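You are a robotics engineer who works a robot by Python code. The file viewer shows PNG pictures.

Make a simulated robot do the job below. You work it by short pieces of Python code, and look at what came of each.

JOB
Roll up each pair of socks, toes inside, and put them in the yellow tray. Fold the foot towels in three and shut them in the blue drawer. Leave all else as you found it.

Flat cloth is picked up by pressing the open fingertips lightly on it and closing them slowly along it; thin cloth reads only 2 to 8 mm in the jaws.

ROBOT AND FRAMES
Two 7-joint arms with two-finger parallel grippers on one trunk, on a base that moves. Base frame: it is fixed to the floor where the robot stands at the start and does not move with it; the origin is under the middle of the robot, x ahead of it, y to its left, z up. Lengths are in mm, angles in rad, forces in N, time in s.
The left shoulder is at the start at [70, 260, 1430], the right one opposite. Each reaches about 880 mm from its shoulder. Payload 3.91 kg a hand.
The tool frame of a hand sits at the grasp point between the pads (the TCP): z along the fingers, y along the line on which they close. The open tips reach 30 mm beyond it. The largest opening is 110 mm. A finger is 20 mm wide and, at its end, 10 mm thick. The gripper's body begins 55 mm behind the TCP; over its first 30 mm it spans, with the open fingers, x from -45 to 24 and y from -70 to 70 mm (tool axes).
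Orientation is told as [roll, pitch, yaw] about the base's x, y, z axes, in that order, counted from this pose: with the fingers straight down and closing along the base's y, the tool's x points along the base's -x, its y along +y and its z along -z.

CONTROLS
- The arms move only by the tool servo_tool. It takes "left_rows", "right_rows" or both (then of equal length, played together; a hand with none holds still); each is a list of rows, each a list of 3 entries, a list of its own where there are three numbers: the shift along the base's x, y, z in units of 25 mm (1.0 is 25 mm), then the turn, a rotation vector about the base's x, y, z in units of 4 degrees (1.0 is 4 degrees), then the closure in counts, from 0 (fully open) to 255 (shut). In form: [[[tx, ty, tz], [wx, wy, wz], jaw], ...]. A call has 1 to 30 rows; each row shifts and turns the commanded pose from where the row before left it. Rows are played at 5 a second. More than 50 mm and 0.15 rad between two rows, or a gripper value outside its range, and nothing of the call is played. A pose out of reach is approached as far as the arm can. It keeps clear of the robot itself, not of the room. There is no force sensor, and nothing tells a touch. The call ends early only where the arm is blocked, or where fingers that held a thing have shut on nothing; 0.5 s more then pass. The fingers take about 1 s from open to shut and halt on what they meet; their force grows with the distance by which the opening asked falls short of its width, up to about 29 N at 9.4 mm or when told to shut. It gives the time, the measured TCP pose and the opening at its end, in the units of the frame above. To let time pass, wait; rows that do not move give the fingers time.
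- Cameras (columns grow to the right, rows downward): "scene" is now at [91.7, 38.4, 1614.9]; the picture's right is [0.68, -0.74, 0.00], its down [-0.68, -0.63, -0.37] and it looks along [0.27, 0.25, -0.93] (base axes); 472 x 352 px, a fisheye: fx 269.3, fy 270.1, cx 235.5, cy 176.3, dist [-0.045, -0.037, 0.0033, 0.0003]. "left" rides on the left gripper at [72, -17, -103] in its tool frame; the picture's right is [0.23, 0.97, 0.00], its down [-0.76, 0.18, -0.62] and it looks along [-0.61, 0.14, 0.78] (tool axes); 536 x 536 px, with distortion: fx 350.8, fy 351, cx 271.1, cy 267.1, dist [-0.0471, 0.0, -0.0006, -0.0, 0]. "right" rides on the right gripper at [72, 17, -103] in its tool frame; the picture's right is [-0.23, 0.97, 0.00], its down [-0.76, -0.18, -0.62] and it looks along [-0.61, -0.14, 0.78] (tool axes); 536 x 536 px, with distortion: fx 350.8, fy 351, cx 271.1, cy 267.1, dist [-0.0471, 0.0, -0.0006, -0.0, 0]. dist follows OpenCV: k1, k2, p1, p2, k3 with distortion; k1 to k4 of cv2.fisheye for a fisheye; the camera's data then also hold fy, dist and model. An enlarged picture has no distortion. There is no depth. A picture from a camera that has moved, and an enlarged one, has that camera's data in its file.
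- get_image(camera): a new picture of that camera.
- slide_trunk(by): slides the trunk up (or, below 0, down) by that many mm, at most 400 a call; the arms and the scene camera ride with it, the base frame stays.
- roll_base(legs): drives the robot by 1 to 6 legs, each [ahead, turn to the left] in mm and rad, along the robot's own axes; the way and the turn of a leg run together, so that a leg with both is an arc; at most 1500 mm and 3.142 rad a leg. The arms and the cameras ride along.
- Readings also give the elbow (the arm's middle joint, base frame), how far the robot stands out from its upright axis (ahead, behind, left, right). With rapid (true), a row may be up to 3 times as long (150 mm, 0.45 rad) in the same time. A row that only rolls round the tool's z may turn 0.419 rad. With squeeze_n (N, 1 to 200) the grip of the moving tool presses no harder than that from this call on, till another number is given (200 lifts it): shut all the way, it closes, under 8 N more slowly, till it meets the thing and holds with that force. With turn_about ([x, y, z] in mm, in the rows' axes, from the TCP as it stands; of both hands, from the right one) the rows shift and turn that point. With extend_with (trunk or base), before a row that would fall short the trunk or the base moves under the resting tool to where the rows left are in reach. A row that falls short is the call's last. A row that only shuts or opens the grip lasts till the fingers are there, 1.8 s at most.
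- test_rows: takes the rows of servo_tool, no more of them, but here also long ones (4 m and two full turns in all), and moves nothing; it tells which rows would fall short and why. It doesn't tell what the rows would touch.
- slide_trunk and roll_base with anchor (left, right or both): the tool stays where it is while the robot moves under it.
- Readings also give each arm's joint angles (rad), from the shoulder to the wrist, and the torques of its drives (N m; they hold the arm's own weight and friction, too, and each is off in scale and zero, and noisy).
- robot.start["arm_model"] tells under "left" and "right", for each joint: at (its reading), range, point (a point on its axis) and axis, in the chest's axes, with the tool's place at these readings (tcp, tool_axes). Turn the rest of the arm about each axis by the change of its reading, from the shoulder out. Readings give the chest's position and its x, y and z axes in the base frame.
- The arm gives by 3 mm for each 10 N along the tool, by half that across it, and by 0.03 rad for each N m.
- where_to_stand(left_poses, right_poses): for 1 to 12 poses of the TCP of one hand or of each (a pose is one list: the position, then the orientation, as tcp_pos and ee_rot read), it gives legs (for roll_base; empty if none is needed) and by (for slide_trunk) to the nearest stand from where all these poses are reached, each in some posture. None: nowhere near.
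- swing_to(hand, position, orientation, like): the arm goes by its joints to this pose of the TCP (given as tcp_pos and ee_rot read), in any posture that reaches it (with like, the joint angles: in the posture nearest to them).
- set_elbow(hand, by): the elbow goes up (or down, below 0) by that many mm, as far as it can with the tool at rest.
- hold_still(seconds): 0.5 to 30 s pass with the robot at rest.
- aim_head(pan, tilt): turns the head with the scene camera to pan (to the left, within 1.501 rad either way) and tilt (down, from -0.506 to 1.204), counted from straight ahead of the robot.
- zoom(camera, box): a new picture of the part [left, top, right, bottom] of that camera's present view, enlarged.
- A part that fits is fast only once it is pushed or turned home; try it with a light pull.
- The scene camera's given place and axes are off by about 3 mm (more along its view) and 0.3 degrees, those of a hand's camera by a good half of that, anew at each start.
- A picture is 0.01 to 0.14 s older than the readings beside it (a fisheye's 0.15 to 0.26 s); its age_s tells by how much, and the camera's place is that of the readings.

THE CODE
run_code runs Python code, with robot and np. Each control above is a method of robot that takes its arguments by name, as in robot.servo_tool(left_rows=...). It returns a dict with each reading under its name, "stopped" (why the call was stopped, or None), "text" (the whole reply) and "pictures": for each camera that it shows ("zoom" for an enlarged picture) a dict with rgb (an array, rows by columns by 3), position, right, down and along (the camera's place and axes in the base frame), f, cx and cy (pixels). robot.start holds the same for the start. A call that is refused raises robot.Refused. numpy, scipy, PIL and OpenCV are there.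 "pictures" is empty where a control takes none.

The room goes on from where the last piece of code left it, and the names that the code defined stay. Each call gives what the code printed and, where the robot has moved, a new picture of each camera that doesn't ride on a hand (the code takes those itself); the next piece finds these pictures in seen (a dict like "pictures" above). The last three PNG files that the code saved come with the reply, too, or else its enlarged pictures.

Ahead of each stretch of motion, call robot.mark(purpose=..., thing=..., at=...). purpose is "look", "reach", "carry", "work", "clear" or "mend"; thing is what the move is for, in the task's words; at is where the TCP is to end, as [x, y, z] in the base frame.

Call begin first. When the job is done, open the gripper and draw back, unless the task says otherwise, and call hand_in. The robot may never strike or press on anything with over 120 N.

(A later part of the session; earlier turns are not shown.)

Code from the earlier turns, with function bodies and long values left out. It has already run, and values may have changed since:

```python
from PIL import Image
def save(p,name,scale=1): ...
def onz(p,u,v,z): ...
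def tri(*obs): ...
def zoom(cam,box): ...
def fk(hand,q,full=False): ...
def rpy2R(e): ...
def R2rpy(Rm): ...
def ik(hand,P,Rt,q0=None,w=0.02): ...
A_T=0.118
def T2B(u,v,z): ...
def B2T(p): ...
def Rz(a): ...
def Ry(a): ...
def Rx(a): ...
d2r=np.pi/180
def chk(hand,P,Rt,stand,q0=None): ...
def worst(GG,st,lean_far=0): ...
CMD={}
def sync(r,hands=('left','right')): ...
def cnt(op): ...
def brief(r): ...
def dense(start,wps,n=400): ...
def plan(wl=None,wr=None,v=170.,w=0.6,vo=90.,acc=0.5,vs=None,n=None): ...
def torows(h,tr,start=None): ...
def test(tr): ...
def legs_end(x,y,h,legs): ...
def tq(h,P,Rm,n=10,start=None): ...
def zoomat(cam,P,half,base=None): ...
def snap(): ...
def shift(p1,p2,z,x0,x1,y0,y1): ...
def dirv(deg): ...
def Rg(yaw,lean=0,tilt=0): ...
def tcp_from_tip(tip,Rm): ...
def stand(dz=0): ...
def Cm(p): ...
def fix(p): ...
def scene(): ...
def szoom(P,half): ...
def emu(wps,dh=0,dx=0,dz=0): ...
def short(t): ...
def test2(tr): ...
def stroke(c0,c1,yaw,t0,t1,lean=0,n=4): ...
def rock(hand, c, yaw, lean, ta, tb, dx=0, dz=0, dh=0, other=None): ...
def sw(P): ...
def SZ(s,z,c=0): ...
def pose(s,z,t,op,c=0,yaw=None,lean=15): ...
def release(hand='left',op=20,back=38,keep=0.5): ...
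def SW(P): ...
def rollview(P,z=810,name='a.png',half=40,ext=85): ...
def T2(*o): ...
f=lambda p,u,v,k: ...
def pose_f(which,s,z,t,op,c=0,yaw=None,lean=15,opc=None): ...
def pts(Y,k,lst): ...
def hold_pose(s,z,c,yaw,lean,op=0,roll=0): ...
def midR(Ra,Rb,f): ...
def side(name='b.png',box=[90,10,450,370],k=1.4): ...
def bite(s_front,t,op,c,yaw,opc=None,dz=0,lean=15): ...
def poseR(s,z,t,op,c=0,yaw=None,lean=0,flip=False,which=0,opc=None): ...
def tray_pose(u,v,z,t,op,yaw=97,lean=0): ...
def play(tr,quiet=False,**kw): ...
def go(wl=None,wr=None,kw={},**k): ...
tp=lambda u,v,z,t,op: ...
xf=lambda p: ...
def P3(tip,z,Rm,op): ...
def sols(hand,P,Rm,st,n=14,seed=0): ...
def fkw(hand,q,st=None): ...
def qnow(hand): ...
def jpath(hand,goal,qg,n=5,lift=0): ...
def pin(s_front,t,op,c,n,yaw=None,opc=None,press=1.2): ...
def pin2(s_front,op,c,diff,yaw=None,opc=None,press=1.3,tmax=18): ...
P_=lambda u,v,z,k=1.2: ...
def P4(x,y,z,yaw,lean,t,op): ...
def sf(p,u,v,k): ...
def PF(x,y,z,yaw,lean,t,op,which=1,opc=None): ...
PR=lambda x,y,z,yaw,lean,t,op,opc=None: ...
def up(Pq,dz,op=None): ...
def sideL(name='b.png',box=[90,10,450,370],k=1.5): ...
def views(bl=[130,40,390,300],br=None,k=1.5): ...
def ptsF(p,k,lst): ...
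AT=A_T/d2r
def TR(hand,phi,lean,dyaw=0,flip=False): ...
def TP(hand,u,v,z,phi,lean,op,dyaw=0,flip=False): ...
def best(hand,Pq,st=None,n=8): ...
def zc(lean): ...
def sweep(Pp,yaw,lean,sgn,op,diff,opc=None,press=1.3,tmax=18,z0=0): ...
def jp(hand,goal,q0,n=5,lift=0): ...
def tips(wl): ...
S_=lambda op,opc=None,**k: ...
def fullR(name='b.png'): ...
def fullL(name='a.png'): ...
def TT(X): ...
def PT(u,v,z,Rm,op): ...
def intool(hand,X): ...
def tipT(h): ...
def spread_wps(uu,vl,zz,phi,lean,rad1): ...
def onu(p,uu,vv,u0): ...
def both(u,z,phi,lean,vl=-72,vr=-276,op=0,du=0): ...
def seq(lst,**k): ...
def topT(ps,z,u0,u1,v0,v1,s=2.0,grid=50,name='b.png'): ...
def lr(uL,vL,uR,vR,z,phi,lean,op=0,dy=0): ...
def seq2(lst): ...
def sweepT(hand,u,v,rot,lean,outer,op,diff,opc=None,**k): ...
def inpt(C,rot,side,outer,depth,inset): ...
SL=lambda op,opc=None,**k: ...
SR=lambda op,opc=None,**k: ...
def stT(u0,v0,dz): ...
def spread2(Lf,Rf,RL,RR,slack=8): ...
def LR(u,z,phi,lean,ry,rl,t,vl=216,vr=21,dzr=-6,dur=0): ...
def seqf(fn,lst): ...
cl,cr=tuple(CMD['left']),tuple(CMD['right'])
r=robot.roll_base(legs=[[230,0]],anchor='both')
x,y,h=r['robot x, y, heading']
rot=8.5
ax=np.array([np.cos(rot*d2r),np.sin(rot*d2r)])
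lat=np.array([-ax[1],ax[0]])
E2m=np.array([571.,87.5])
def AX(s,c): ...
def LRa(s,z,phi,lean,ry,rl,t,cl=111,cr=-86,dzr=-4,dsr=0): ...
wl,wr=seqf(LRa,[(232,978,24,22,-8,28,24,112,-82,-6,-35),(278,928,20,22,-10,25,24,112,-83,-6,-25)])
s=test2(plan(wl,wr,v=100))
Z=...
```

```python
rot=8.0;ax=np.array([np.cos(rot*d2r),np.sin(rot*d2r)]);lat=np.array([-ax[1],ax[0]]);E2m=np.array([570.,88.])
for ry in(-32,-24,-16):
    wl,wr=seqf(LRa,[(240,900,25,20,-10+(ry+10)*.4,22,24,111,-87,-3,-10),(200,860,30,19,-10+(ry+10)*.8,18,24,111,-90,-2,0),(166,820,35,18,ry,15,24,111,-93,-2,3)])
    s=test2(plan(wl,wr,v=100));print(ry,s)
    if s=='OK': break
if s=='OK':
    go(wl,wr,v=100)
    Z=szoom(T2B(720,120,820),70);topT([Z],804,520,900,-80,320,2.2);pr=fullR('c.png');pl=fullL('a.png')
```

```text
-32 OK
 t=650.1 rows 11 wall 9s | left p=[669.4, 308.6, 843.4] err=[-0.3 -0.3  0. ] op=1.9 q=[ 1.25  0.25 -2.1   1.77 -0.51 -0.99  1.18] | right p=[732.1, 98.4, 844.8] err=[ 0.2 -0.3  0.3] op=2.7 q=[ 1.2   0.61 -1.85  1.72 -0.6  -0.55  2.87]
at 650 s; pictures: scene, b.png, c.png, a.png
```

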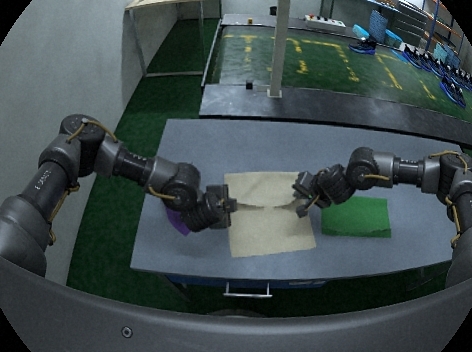

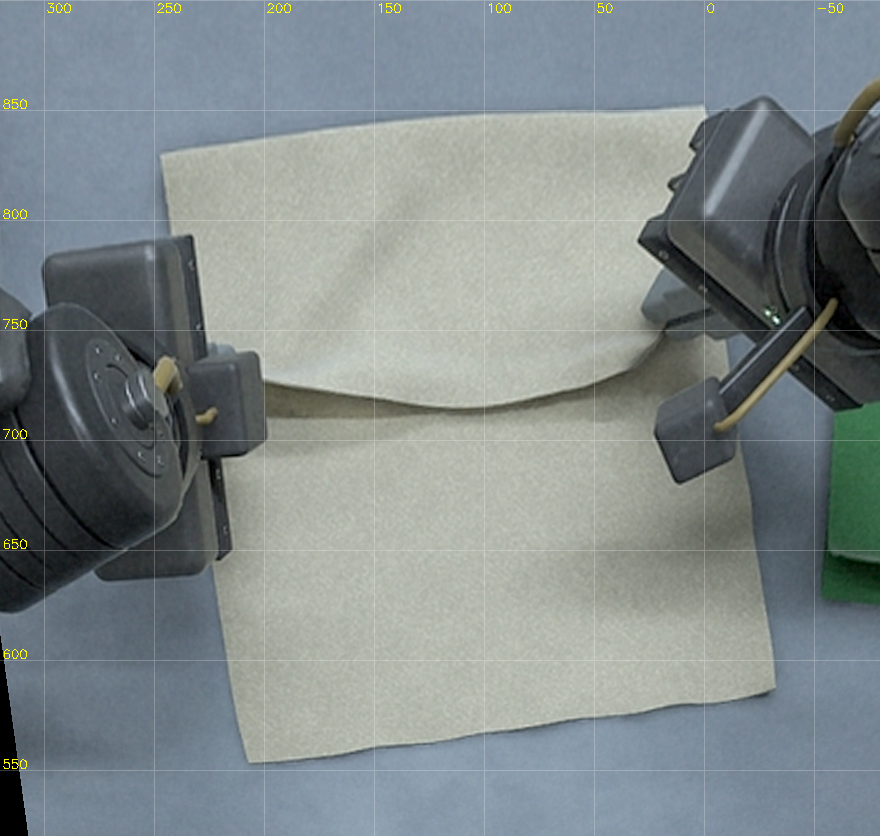

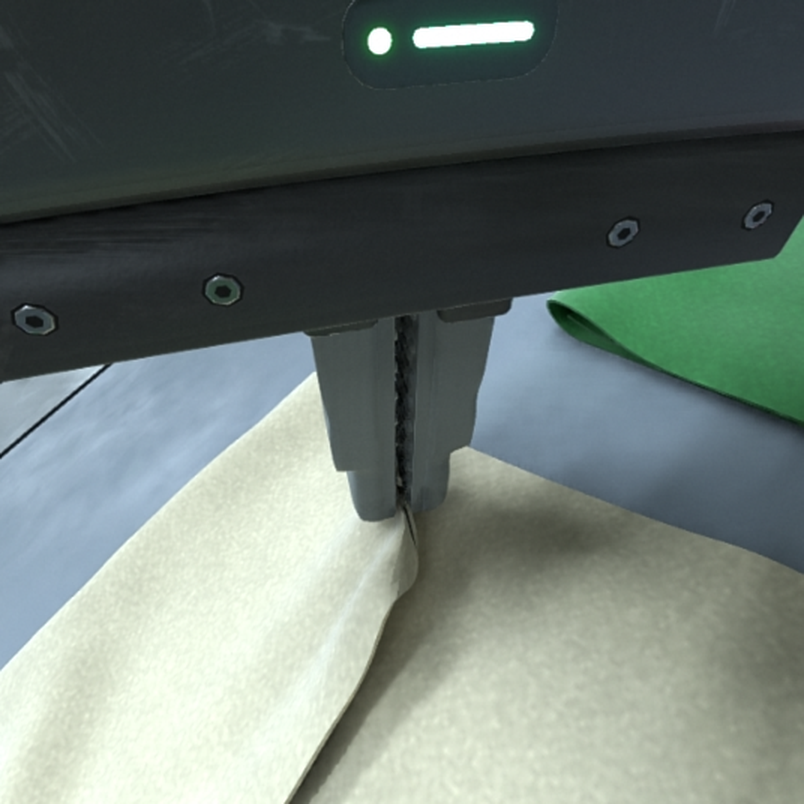

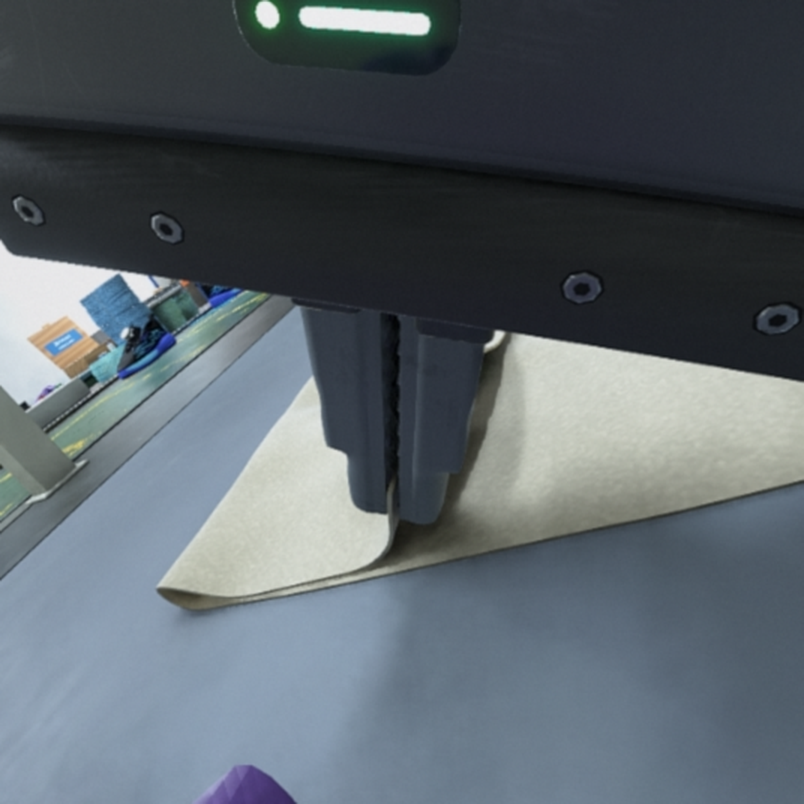

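```python
wl,wr=seqf(LRa,[(195,850,30,18,-30,16,24,111,-92,4,24),(172,816,35,18,-32,15,24,111,-94,-2,19)])
print(test2(plan(wl,wr,v=70)))
go(wl,wr,v=70)
Z=szoom(T2B(720,120,820),70);topT([Z],806,520,900,-80,320,2.2);
```

```text
OK
 t=652.7 rows 11 wall 13s | left p=[675.4, 310.5, 839.8] err=[-0.1  0.1  0.4] op=1.9 q=[ 1.24  0.25 -2.1   1.75 -0.47 -0.97  1.14] | right p=[753.7, 103.0, 840.4] err=[ 0.3 -0.3 -0.1] op=2.7 q=[ 1.15  0.59 -1.76  1.62 -0.64 -0.52  2.8 ]
at 653 s; pictures: scene, b.png
```

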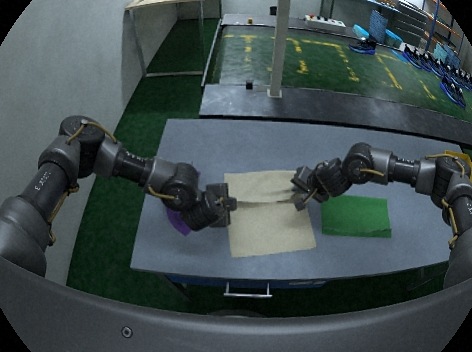

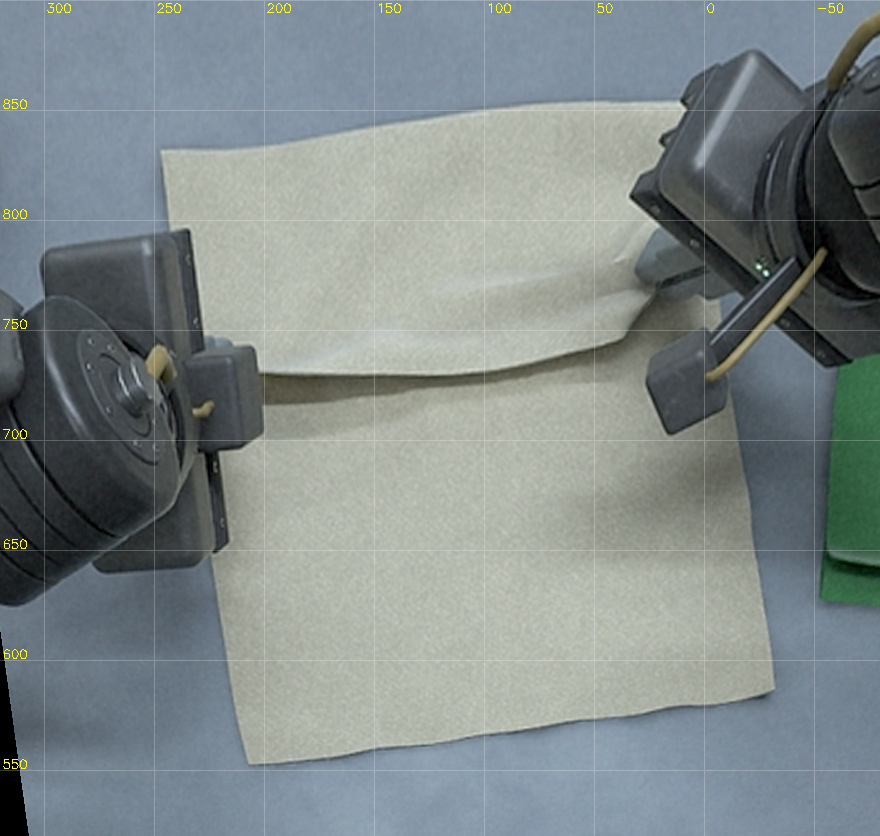

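```python
def rel(hand,op,back,upz=0):
    p,Rm,o=CMD[hand];return [(p,Rm,op),(p-Rm[:,2]*back+[0,0,upz],Rm,op+4)]
wl,wr=rel('left',20,36),rel('right',20,36)
go(wl,wr,vs=[40,80],vo=40)
Z=szoom(T2B(720,120,820),70);topT([Z],804,520,900,-80,320,2.2);pr=fullR('c.png');pl=fullL('a.png')
```

```text
t=659.5 rows 8 wall 21s | left p=[653.3, 316.7, 868.3] err=[-0.4  0.5  0.9] op=22.9 q=[ 1.26  0.29 -2.04  1.89 -0.64 -1.04  1.26] | right p=[740.2, 92.7, 872.3] err=[-0.1  0.1  0.1] op=22.5 q=[ 1.21  0.65 -1.76  1.76 -0.72 -0.55  2.89]
at 660 s; pictures: scene, b.png, c.png, a.png
```

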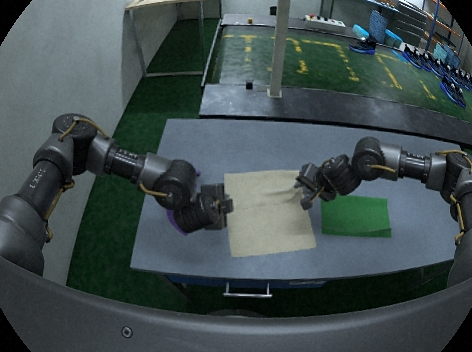

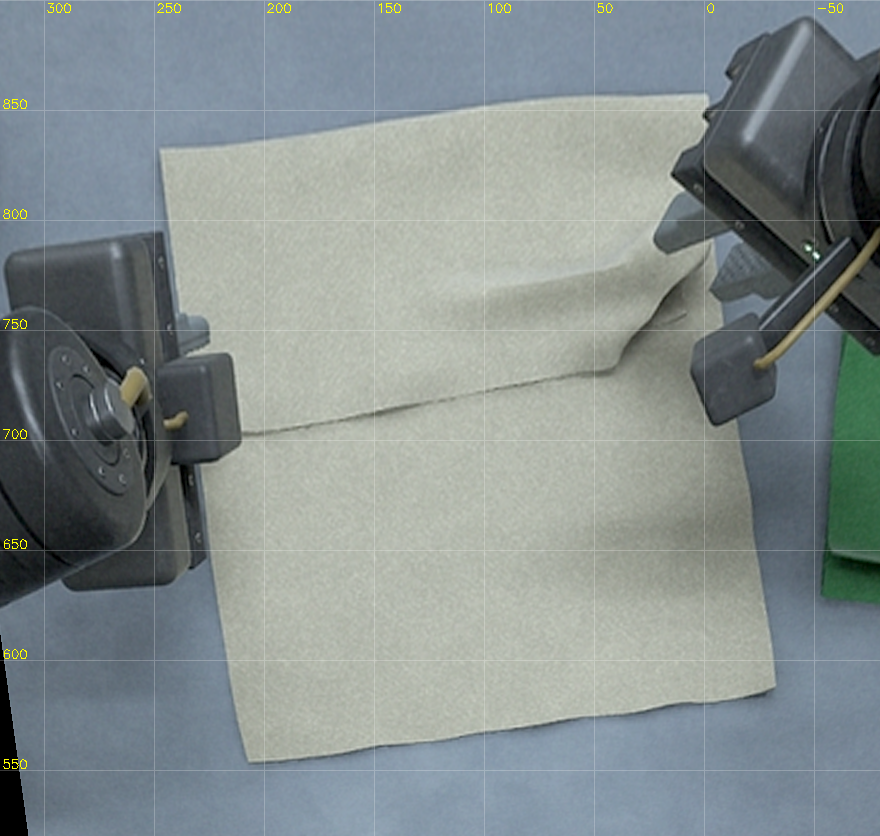

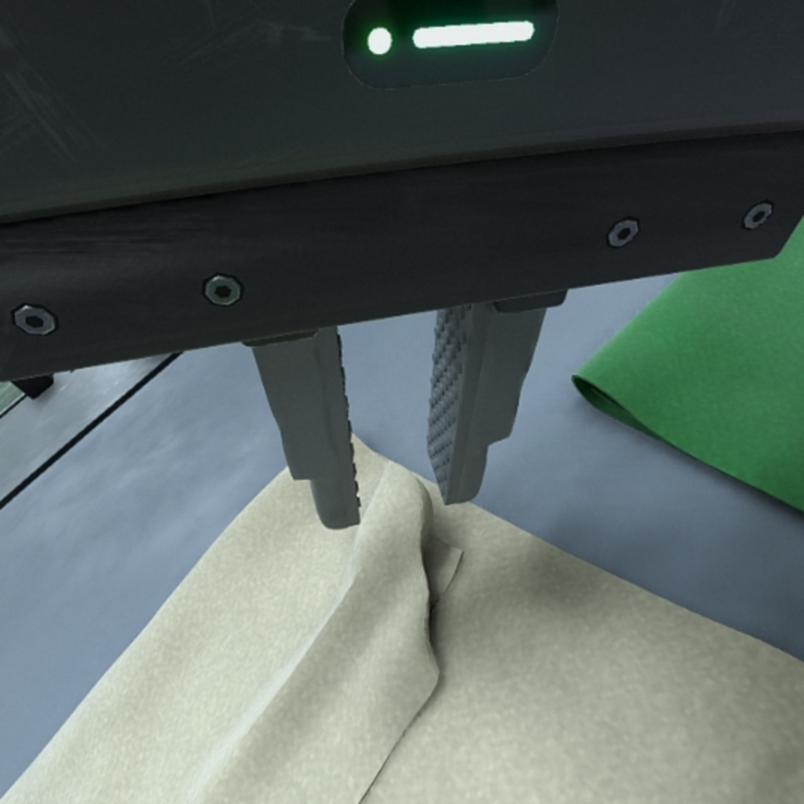

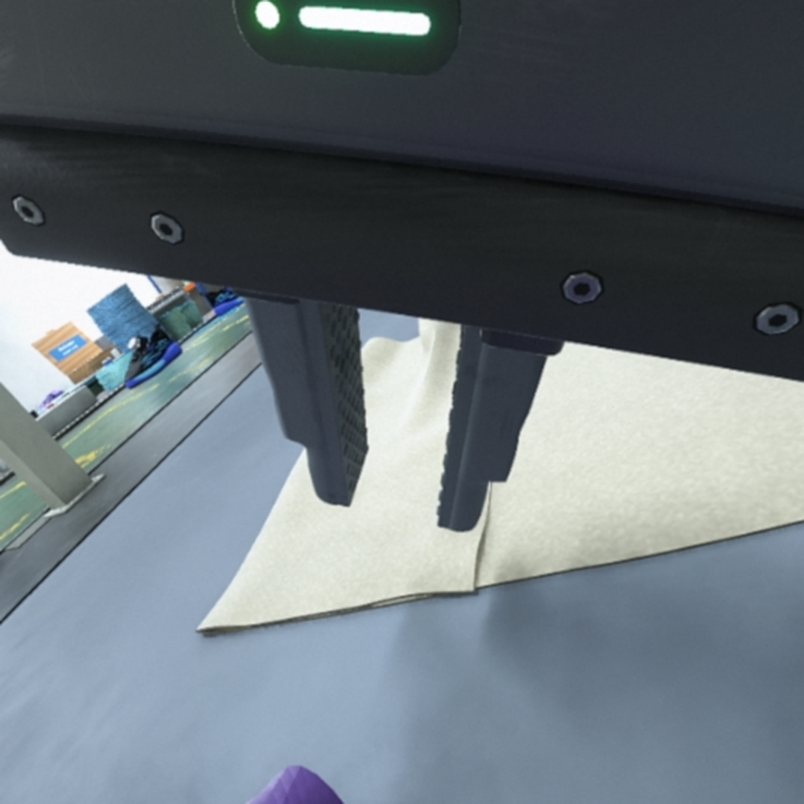

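```python
pr=side('a.png',[170,70,350,250],1.5);Z=szoom(T2B(760,20,810),16);save(Z,'c.png',1.7)
```

```text
at 660 s; pictures: a.png, c.png
```

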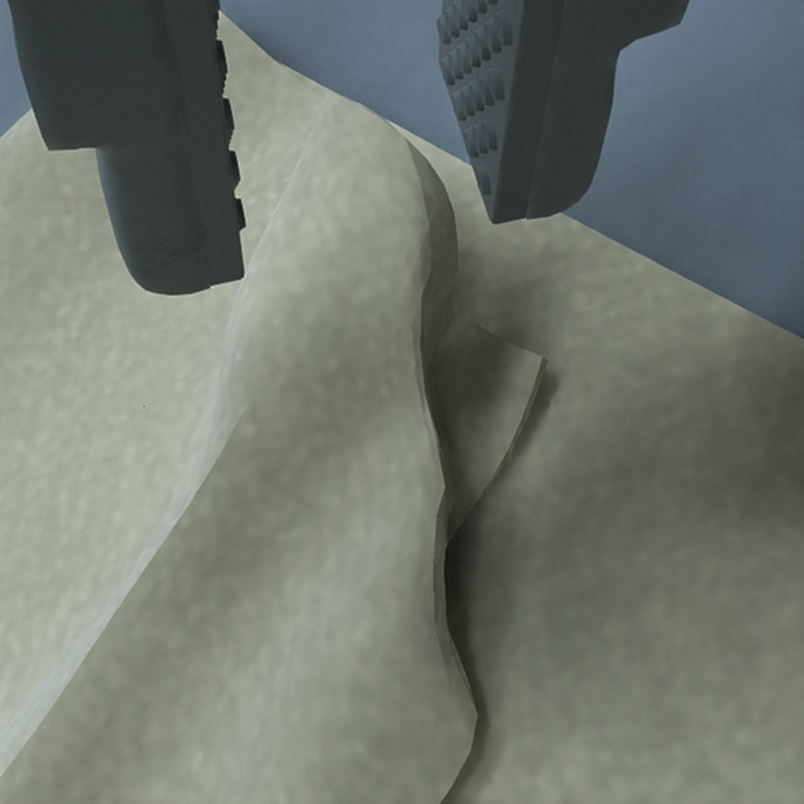

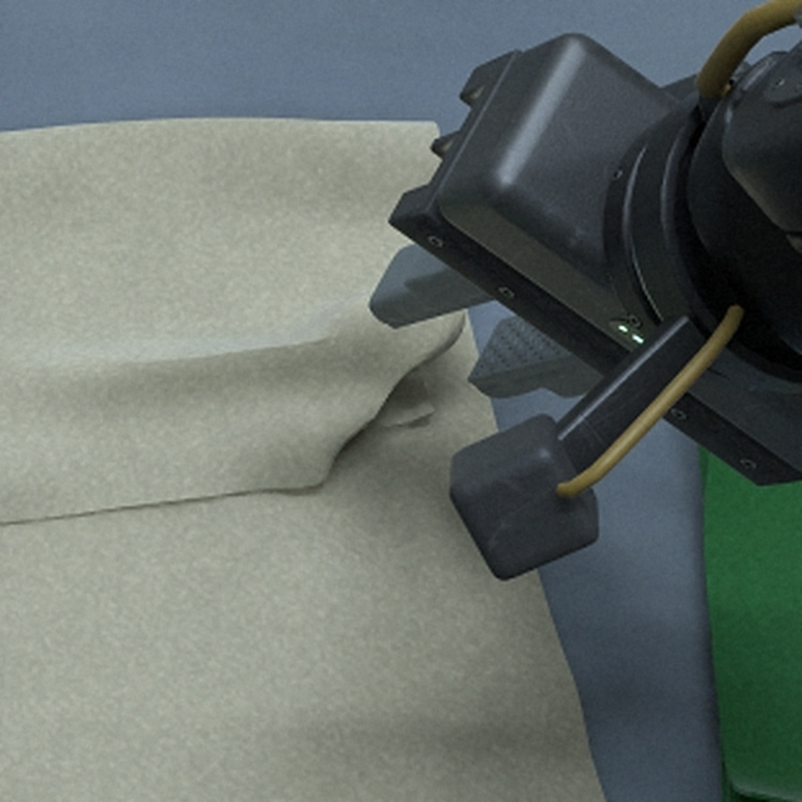

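```python
for nm,a,b in[('tip',(433,410),(543,358)),('edge kink',(330,478),(477,714)),('crest',(385,400),(430,400)),('far crest',(462,315),(405,135))]:
    X,e=tri(f(Z,*a,1.7),sf(pr,*b,1.5));print(nm,TT(X),e)
print(tipT('right'))
```

```text
tip [759.8   7.  801.1] [0.4, 0.4]
edge kink [733.8  38.3 806.3] [0.3, 0.3]
crest [758.3  21.1 810.7] [2.2, 2.2]
far crest [772.5   2.7 830.2] [1.3, 1.3]
[757.96  12.37 845.77]
at 660 s; pictures: none, as the robot has not moved
```

```python
CL=np.array([553.5,207.3,801.5]);CR=np.array([586.5,-32,801.5])
PL=inpt(CL,rot,1,-1,36,19);PRr=inpt(CR,rot,-1,-1,36,19)
SL=lambda op,opc=None,**k:sweepT('left',*PL,rot,10,-1,op,0.3,opc,**k)
SR=lambda op,opc=None,**k:sweepT('right',*PRr,rot,10,-1,op,0.3,opc,**k)
SM=lambda op,**k:sweepT('right',797,15,8,10,-1,op,0,None,z0=3.2,press=1.0)
wr=jp('right',up(SM(33),36),[1.2,0.4,-1.8,1.3,-0.7,-0.1,0.9],4,12);tips(wr)
a,b=CMD['left'],up(SL(44),30)
wl=[(a[0]+(b[0]-a[0])*f_+[0,0,8*np.sin(np.pi*f_)],midR(a[1],b[1],f_),a[2]+(44-a[2])*f_) for f_ in(.25,.5,.75,1)]
s=test2(plan(wl,wr,v=150,w=1.0));print(s)
robot.mark(purpose='mend',thing='corner of the beige foot towel',at=[float(x) for x in SM(33)[0]])
go(wl,wr,v=150,w=1.0)
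go(None,[up(SM(33),8),SM(33)],vs=[70,25])
pr=side('a.png',[130,40,410,320],1.5)
```

```text
[757. 105. 841.] [ 0.26  0.27 -0.93] 26
[762. 105. 839.] [ 0.15  0.24 -0.96] 28
[768. 105. 838.] [ 0.05  0.2  -0.98] 31
[774. 105. 840.] [-0.04  0.17 -0.98] 33
OK
 t=663.7 rows 18 wall 4s | left p=[542.2, 261.4, 860.7] err=[0.1 0.2 0.4] op=44.5 q=[ 1.22  0.13 -1.83  1.86 -1.19 -0.47  1.8 ] | right p=[775.5, 100.0, 869.6] err=[ 0.4  0.5 -0.1] op=31.5 q=[ 1.51  0.31 -2.2   1.28 -0.79  0.22  0.92]
 t=665.2 rows 7 wall 3s | right p=[775.4, 99.7, 834.2] err=[0.3 0.2 0.5] op=31.5 q=[ 1.43  0.28 -2.21  1.19 -0.75  0.22  0.87]
at 665 s; pictures: scene, a.png
```

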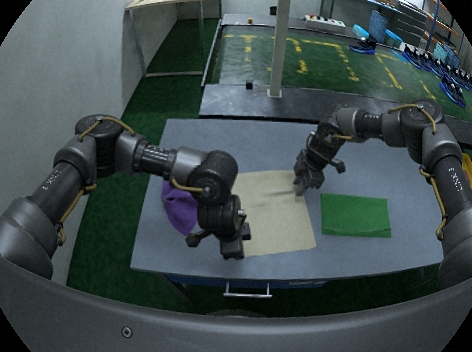

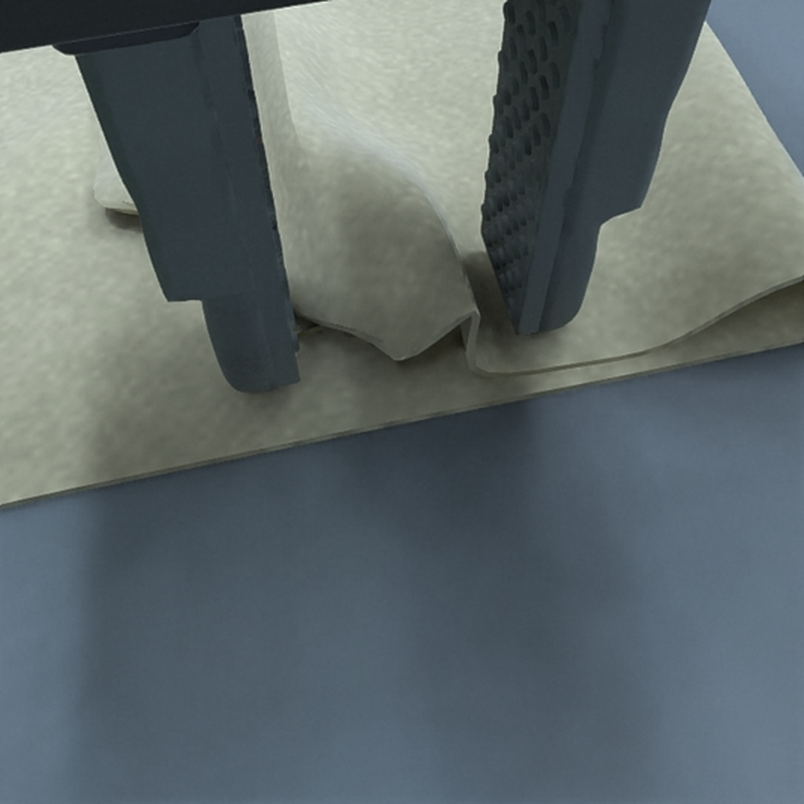

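```python
import inspect
print(CMD)
p=scene()
```

```text
{'left': [array([542.14, 261.21, 860.33]), array([[-0.25,  0.97,  0.05],
       [ 0.95,  0.25, -0.17],
       [-0.17,  0.01, -0.98]]), np.float64(44.0)], 'right': [array([775.06,  99.48, 833.66]), array([[ 0.25, -0.97, -0.04],
       [-0.95, -0.25,  0.17],
       [-0.17,  0.  , -0.98]]), np.float64(33.0)]}
at 665 s; pictures: none, as the robot has not moved
```

```python
z1=szoom(T2B(720,130,805),230)
Image.fromarray(z1['rgb']).resize((900,900)).save('a.png')
pr=robot.get_image(camera='right')['pictures']['right']
Image.fromarray(pr['rgb']).resize((900,900)).save('b.png')
pl=robot.get_image(camera='left')['pictures']['left']
Image.fromarray(pl['rgb']).resize((900,900)).save('c.png')
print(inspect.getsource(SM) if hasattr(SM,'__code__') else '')
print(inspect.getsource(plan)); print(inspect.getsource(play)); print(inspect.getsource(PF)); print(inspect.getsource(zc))
```

```text
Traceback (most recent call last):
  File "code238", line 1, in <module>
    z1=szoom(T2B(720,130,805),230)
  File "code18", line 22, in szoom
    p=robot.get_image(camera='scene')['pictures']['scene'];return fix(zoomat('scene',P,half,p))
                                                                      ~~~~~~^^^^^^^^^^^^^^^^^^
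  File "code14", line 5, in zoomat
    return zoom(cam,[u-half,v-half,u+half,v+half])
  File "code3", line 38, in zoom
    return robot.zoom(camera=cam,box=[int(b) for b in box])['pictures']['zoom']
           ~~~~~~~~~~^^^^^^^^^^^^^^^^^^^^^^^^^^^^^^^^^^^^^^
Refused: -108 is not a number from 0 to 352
at 665 s; pictures: none, as the robot has not moved
```

```python
z1=szoom(T2B(720,130,805),95)
Image.fromarray(z1['rgb']).resize((900,900)).save('a.png')
pr=robot.get_image(camera='right')['pictures']['right']
Image.fromarray(pr['rgb']).resize((900,900)).save('b.png')
pl=robot.get_image(camera='left')['pictures']['left']
Image.fromarray(pl['rgb']).resize((900,900)).save('c.png')
```

```text
at 665 s; pictures: a.png, b.png, c.png
```

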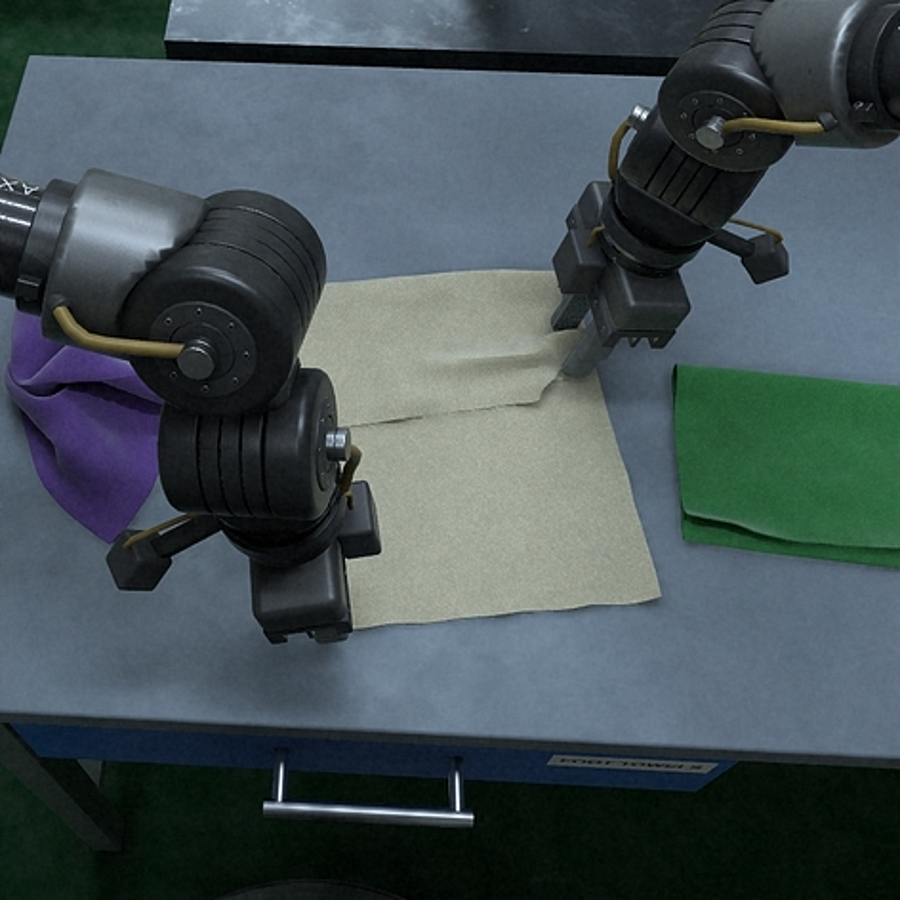

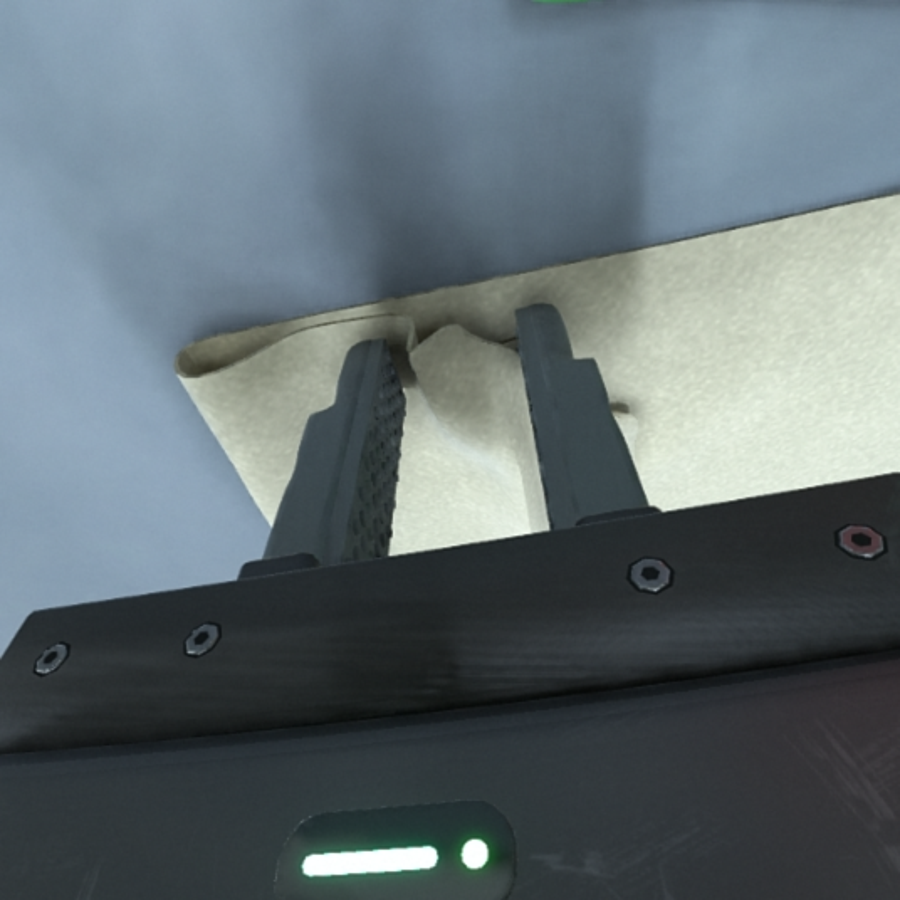

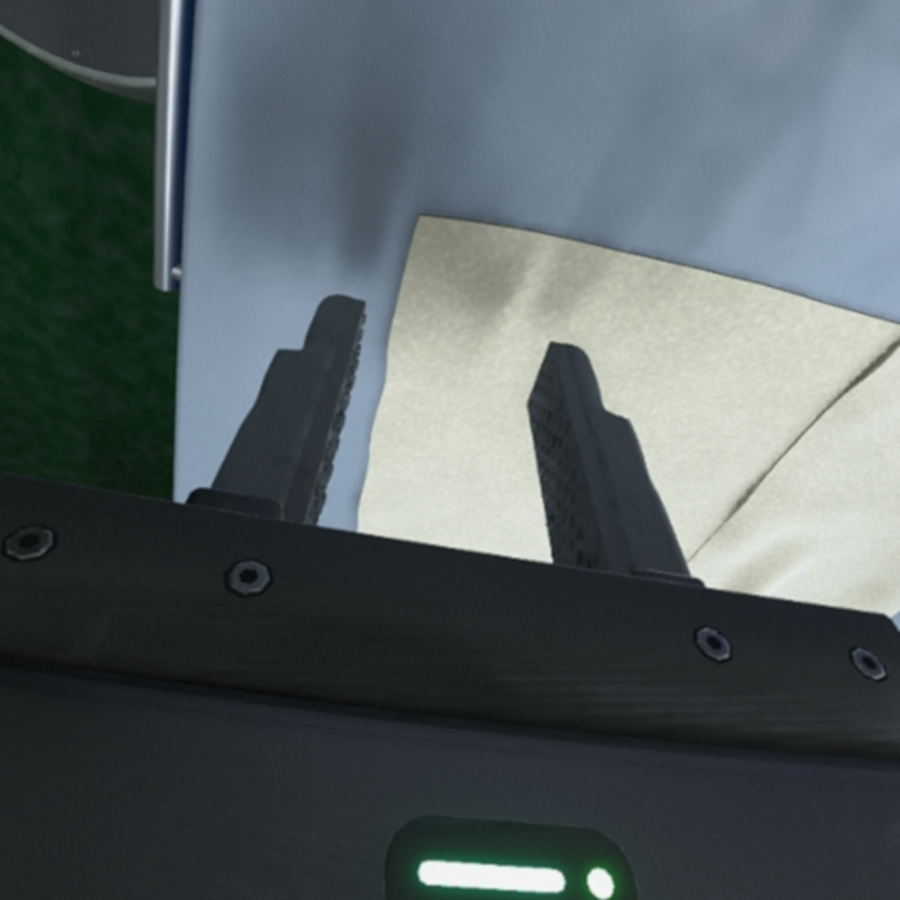

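```python
SM2=lambda op,pr=2.0: sweepT('right',797,15,8,10,-1,op,0,None,z0=3.2,press=pr)
robot.mark(purpose='work',thing='beige foot towel (smooth the flap corner)',at=list(map(float,SM2(56)[0])))
go(None,[SM2(33),SM2(45),SM2(56)],v=30,vo=22)
pr=side('b.png')
z1=szoom(T2B(760,30,805),45)
Image.fromarray(z1['rgb']).resize((800,800)).save('a.png')
```

```text
t=667.1 rows 8 wall 5s | right p=[764.2, 97.2, 833.6] err=[0.3 0.6 0.9] op=55.6 q=[ 1.44  0.3  -2.2   1.25 -0.76  0.18  0.89]
at 667 s; pictures: scene, b.png, a.png
```

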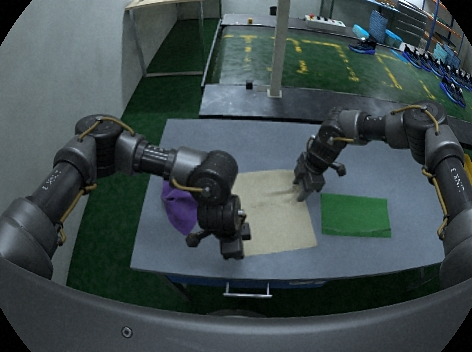

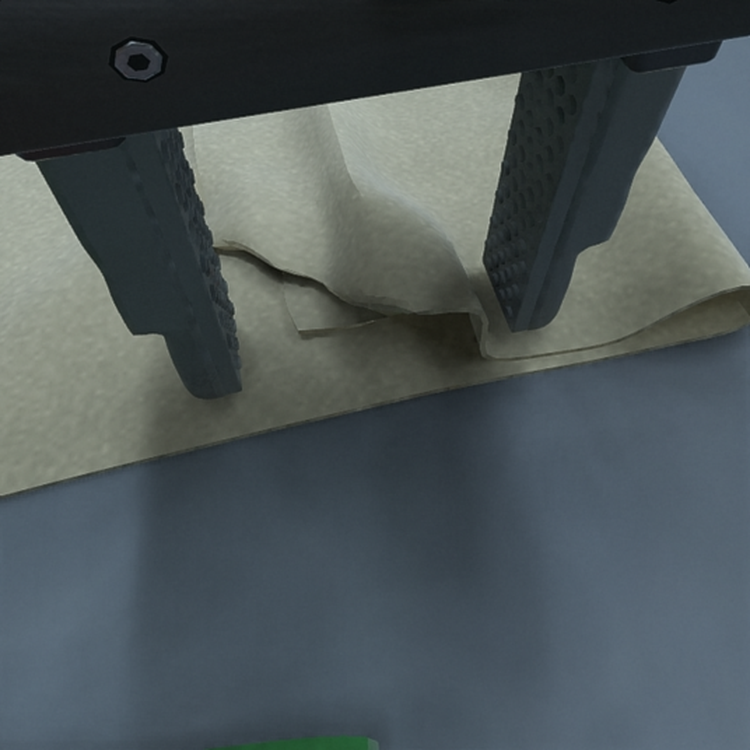

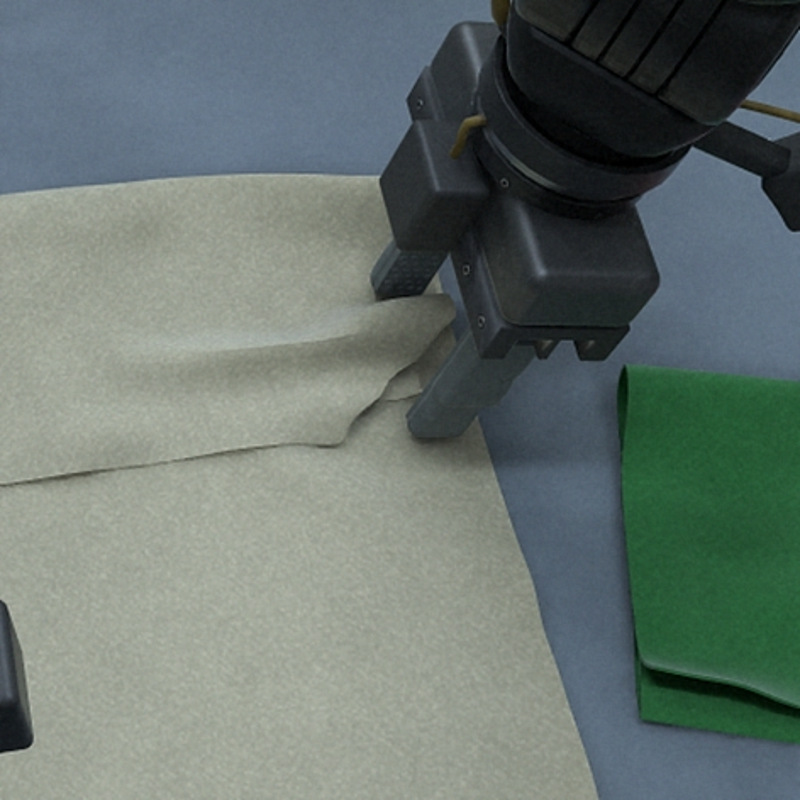

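```python
for (u,v) in [(298,334),(283,285),(385,318),(485,355),(475,312),(240,392),(215,247)]:
    q=sf(pr,u,v,1.4); print((u,v),[np.round(B2T(onz(*q,z)),1) for z in (802,808,816)])
print(pr['rgb'].shape)
for (u,v) in [(382,400),(420,393),(343,443),(455,318),(440,294)]:
    q=f(z1,u,v,800/z1['rgb'].shape[1]); print((u,v),[np.round(B2T(onz(*q,z)),1) for z in (802,808,816)])
print(np.round([B2T(x) for x in tips('right')],1) if True else '')
```

```text
(298, 334) [array([754.,  13., 802.]), array([754.6,   8.1, 808. ]), array([755.4,   1.7, 816. ])]
(283, 285) [array([750.7,  27.9, 802. ]), array([751.4,  22.3, 808. ]), array([752.4,  14.9, 816. ])]
(385, 318) [array([773.4,  15.1, 802. ]), array([773. ,  10.2, 808. ]), array([772.5,   3.6, 816. ])]
(485, 355) [array([793.2,   2.6, 802. ]), array([791.8,  -1.7, 808. ]), array([790. ,  -7.5, 816. ])]
(475, 312) [array([793.5,  14.4, 802. ]), array([792.1,   9.5, 808. ]), array([790.3,   2.9, 816. ])]
(240, 392) [array([742. ,  -0.5, 802. ]), array([743.2,  -4.7, 808. ]), array([744.7, -10.3, 816. ])]
(215, 247) [array([733.7,  42.8, 802. ]), array([735.3,  36.5, 808. ]), array([737.4,  28.1, 816. ])]
(536, 536, 3)
(382, 400) [array([752.8,  24.4, 802. ]), array([749.2,  25.8, 808. ]), array([744.4,  27.6, 816. ])]
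(420, 393) [array([756.6,   9.8, 802. ]), array([752.9,  11.3, 808. ]), array([748.1,  13.3, 816. ])]
(343, 443) [array([733.5,  40.5, 802. ]), array([730. ,  41.7, 808. ]), array([725.4,  43.4, 816. ])]
(455, 318) [array([791.2,  -6.8, 802. ]), array([787.2,  -5.2, 808. ]), array([782.,  -3., 816.])]
(440, 294) [array([802.1,  -2.1, 802. ]), array([798.1,  -0.5, 808. ]), array([792.7,   1.6, 816. ])]
Traceback (most recent call last):
  File "code241", line 6, in <module>
    print(np.round([B2T(x) for x in tips('right')],1) if True else '')
                                    ~~~~^^^^^^^^^
  File "code168", line 12, in tips
    for x in wl: print(np.round(x[0]+30*x[1][:,2]),np.round(x[1][:,2],2),round(x[2]))
                                        ~^^^
IndexError: string index out of range
at 667 s; pictures: none, as the robot has not moved
```

```python
SM3=lambda op,pr=2.7: sweepT('right',798,15,8,-5,-1,op,0,None,z0=3.2,press=pr)
robot.mark(purpose='mend',thing='beige foot towel (smooth the flap corner)',at=list(map(float,SM3(35)[0])))
go(None,[up(SM2(54),8),up(SM3(35),12),up(SM3(35),5),SM3(35)],vs=[40,50,30,15],vo=40)
pr=side('b.png')
```

```text
t=669.1 rows 9 wall 7s | right p=[773.7, 107.4, 833.6] err=[0.6 0.5 2.1] op=34.6 q=[ 1.42  0.13 -2.18  1.11 -1.    0.07  0.92]
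at 669 s; pictures: scene, b.png
```

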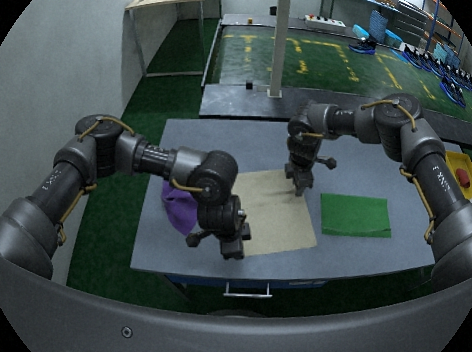

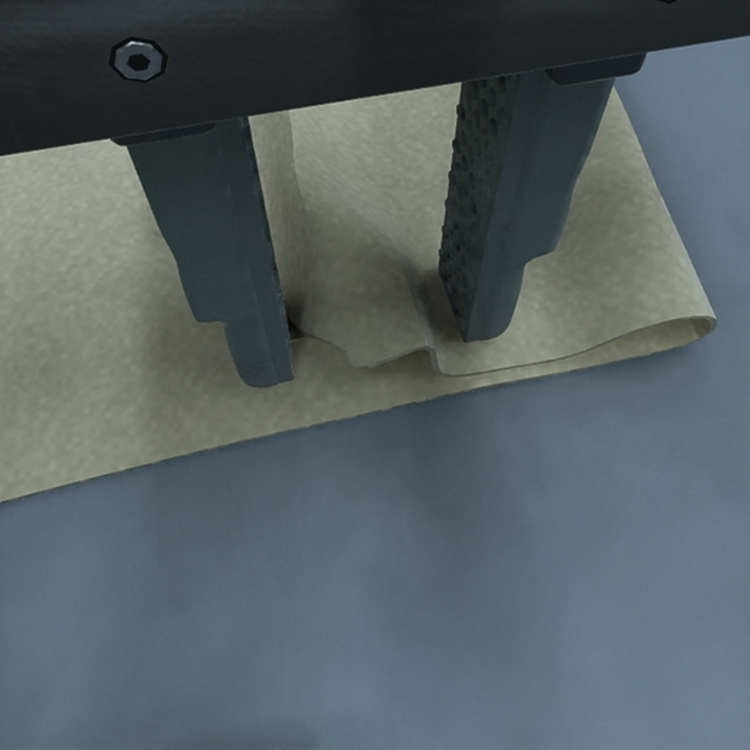

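```python
go(None,[SM3(46,2.5),SM3(57,2.5)],v=30,vo=20)
pr=side('b.png')
```

```text
t=671.0 rows 8 wall 6s | right p=[763.5, 105.1, 833.6] err=[1.  1.  1.9] op=56.3 q=[ 1.42  0.16 -2.17  1.17 -1.01  0.04  0.95]
at 671 s; pictures: scene, b.png
```

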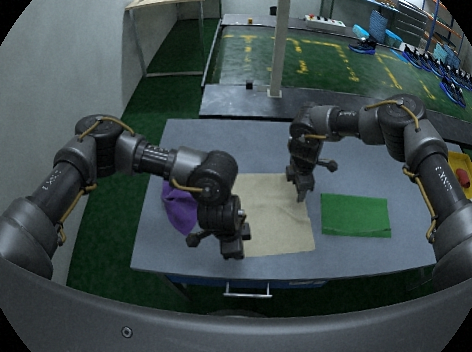

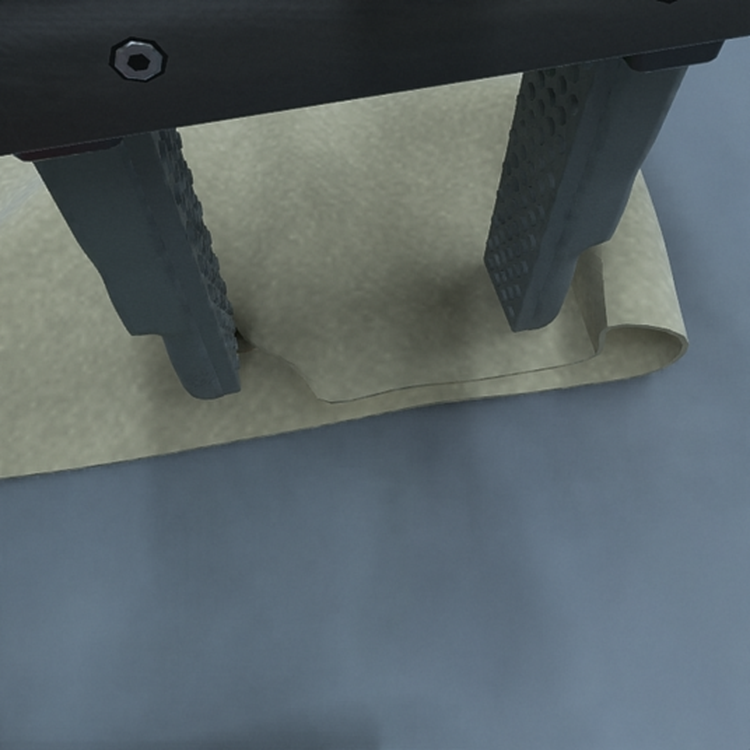

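```python
robot.mark(purpose='reach',thing='beige foot towel (near right corner)',at=list(map(float,SR(44)[0])))
go(None,[up(SM3(57),14),up(SM3(52),34),up(SR(44),40)],vs=[40,90,160],vo=60)
pl=robot.get_image(camera='left')['pictures']['left'];pr=robot.get_image(camera='right')['pictures']['right']
z1=szoom(T2B(700,110,805),80)
topT([z1],802,480,900,-80,300,2.2,50,'a.png')
topT([pr],802,520,720,-80,120,4,20,'b.png')
topT([pl],802,490,690,100,300,4,20,'c.png')
```

```text
t=673.6 rows 11 wall 5s | right p=[596.1, 54.9, 870.6] err=[0.  0.8 0.3] op=45.4 q=[ 1.42  0.61 -2.09  2.02 -0.89 -0.3   1.16]
at 674 s; pictures: scene, a.png, b.png, c.png
```

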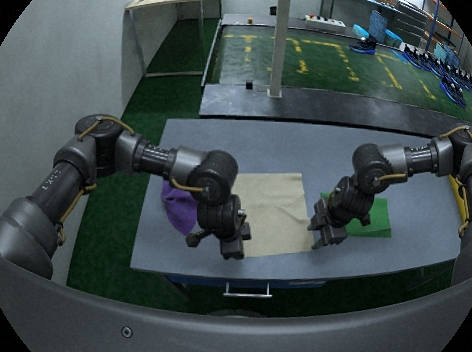

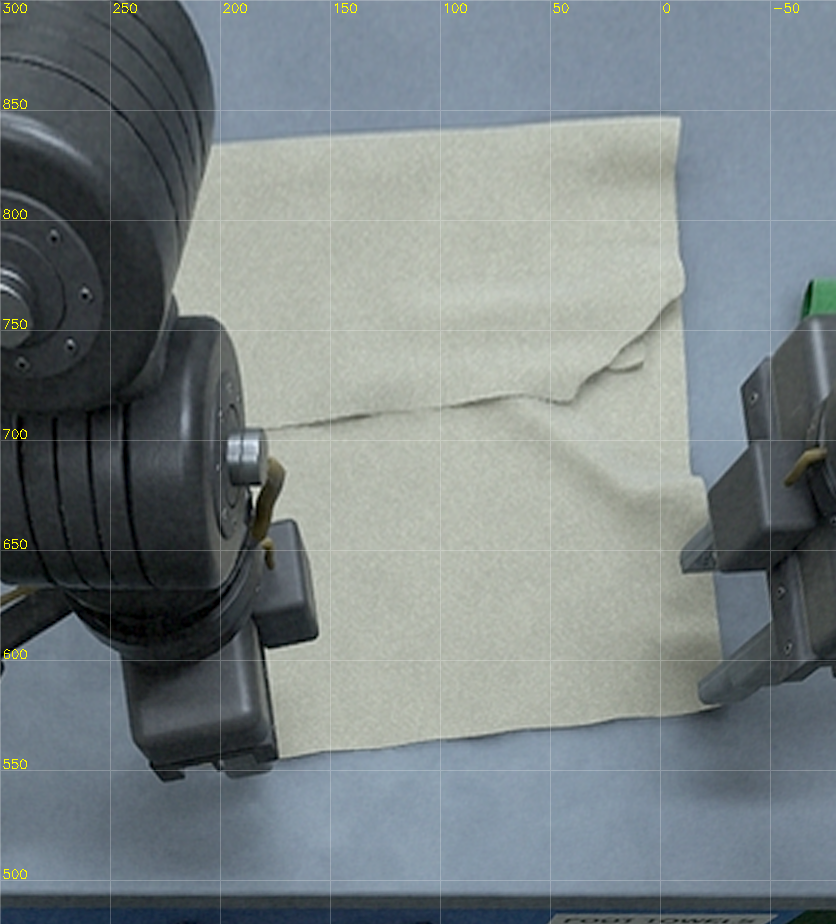

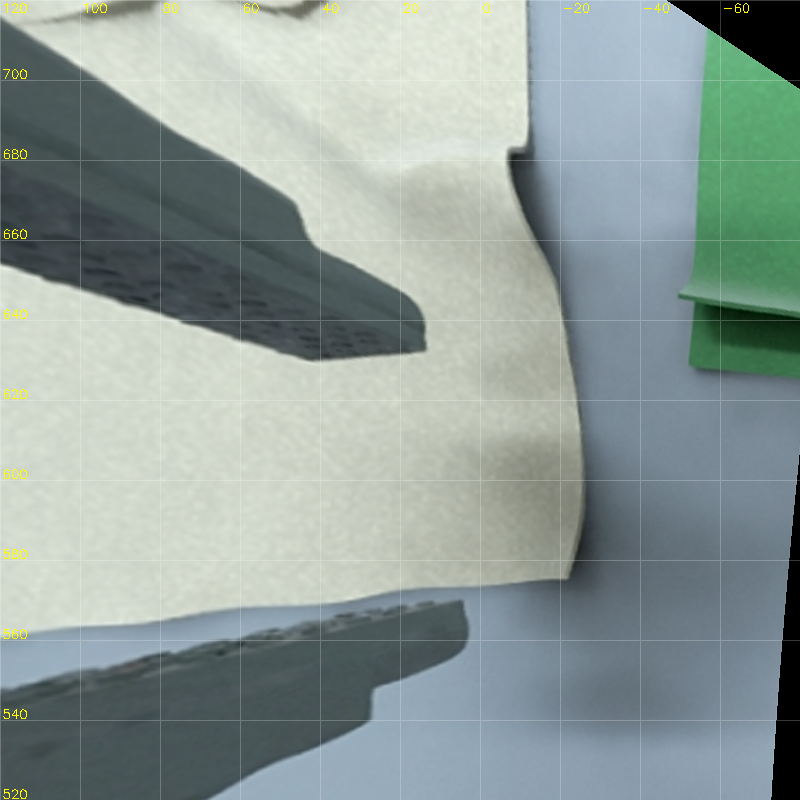

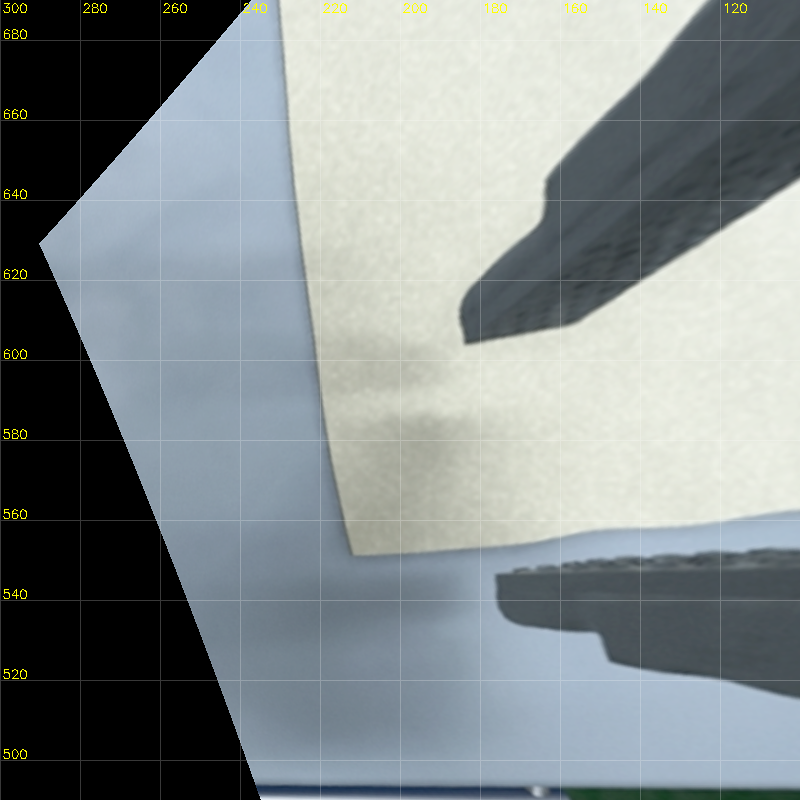

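```python
rot=5.0
CL=np.array([551.3,212.0]);CR=np.array([575.5,-26.0])
PL=inpt(CL,rot,1,-1,36,19);PRr=inpt(CR,rot,-1,-1,36,19)
k=dict(press=1.1,tmax=6)
SL=lambda op,opc=None: sweepT('left',PL[0],PL[1],rot,10,-1,op,0.3,opc,**k)
SR=lambda op,opc=None: sweepT('right',PRr[0],PRr[1],rot,10,-1,op,0.3,opc,**k)
print(PL,PRr,B2T(SL(44)[0]),B2T(SR(44)[0]),B2T(CMD['left'][0]),B2T(CMD['right'][0]))
robot.mark(purpose='reach',thing='beige foot towel (near corners)',at=list(map(float,SR(44)[0])))
go([up(SL(44),14),up(SL(44),4),SL(44)],[up(SR(44),16),up(SR(44),4),SR(44)],vs=[70,40,15])
pl=sideL('a.png');pr=side('b.png')
```

```text
[588.82 196.21] [609.71  -3.93] [566.28 199.47 830.53] [588.08 -11.06 830.53] [569.12 195.57 860.33] [598.28 -16.42 870.33]
 t=675.5 rows 8 wall 4s | left p=[538.4, 265.1, 832.5] err=[-0.5  0.4  2. ] op=44.3 q=[ 1.17  0.14 -1.86  1.8  -1.13 -0.5   1.66] | right p=[585.4, 58.6, 832.4] err=[0.1 0.3 1.9] op=45.4 q=[ 1.34  0.58 -2.11  1.96 -0.82 -0.36  1.15]
at 675 s; pictures: scene, a.png, b.png
```

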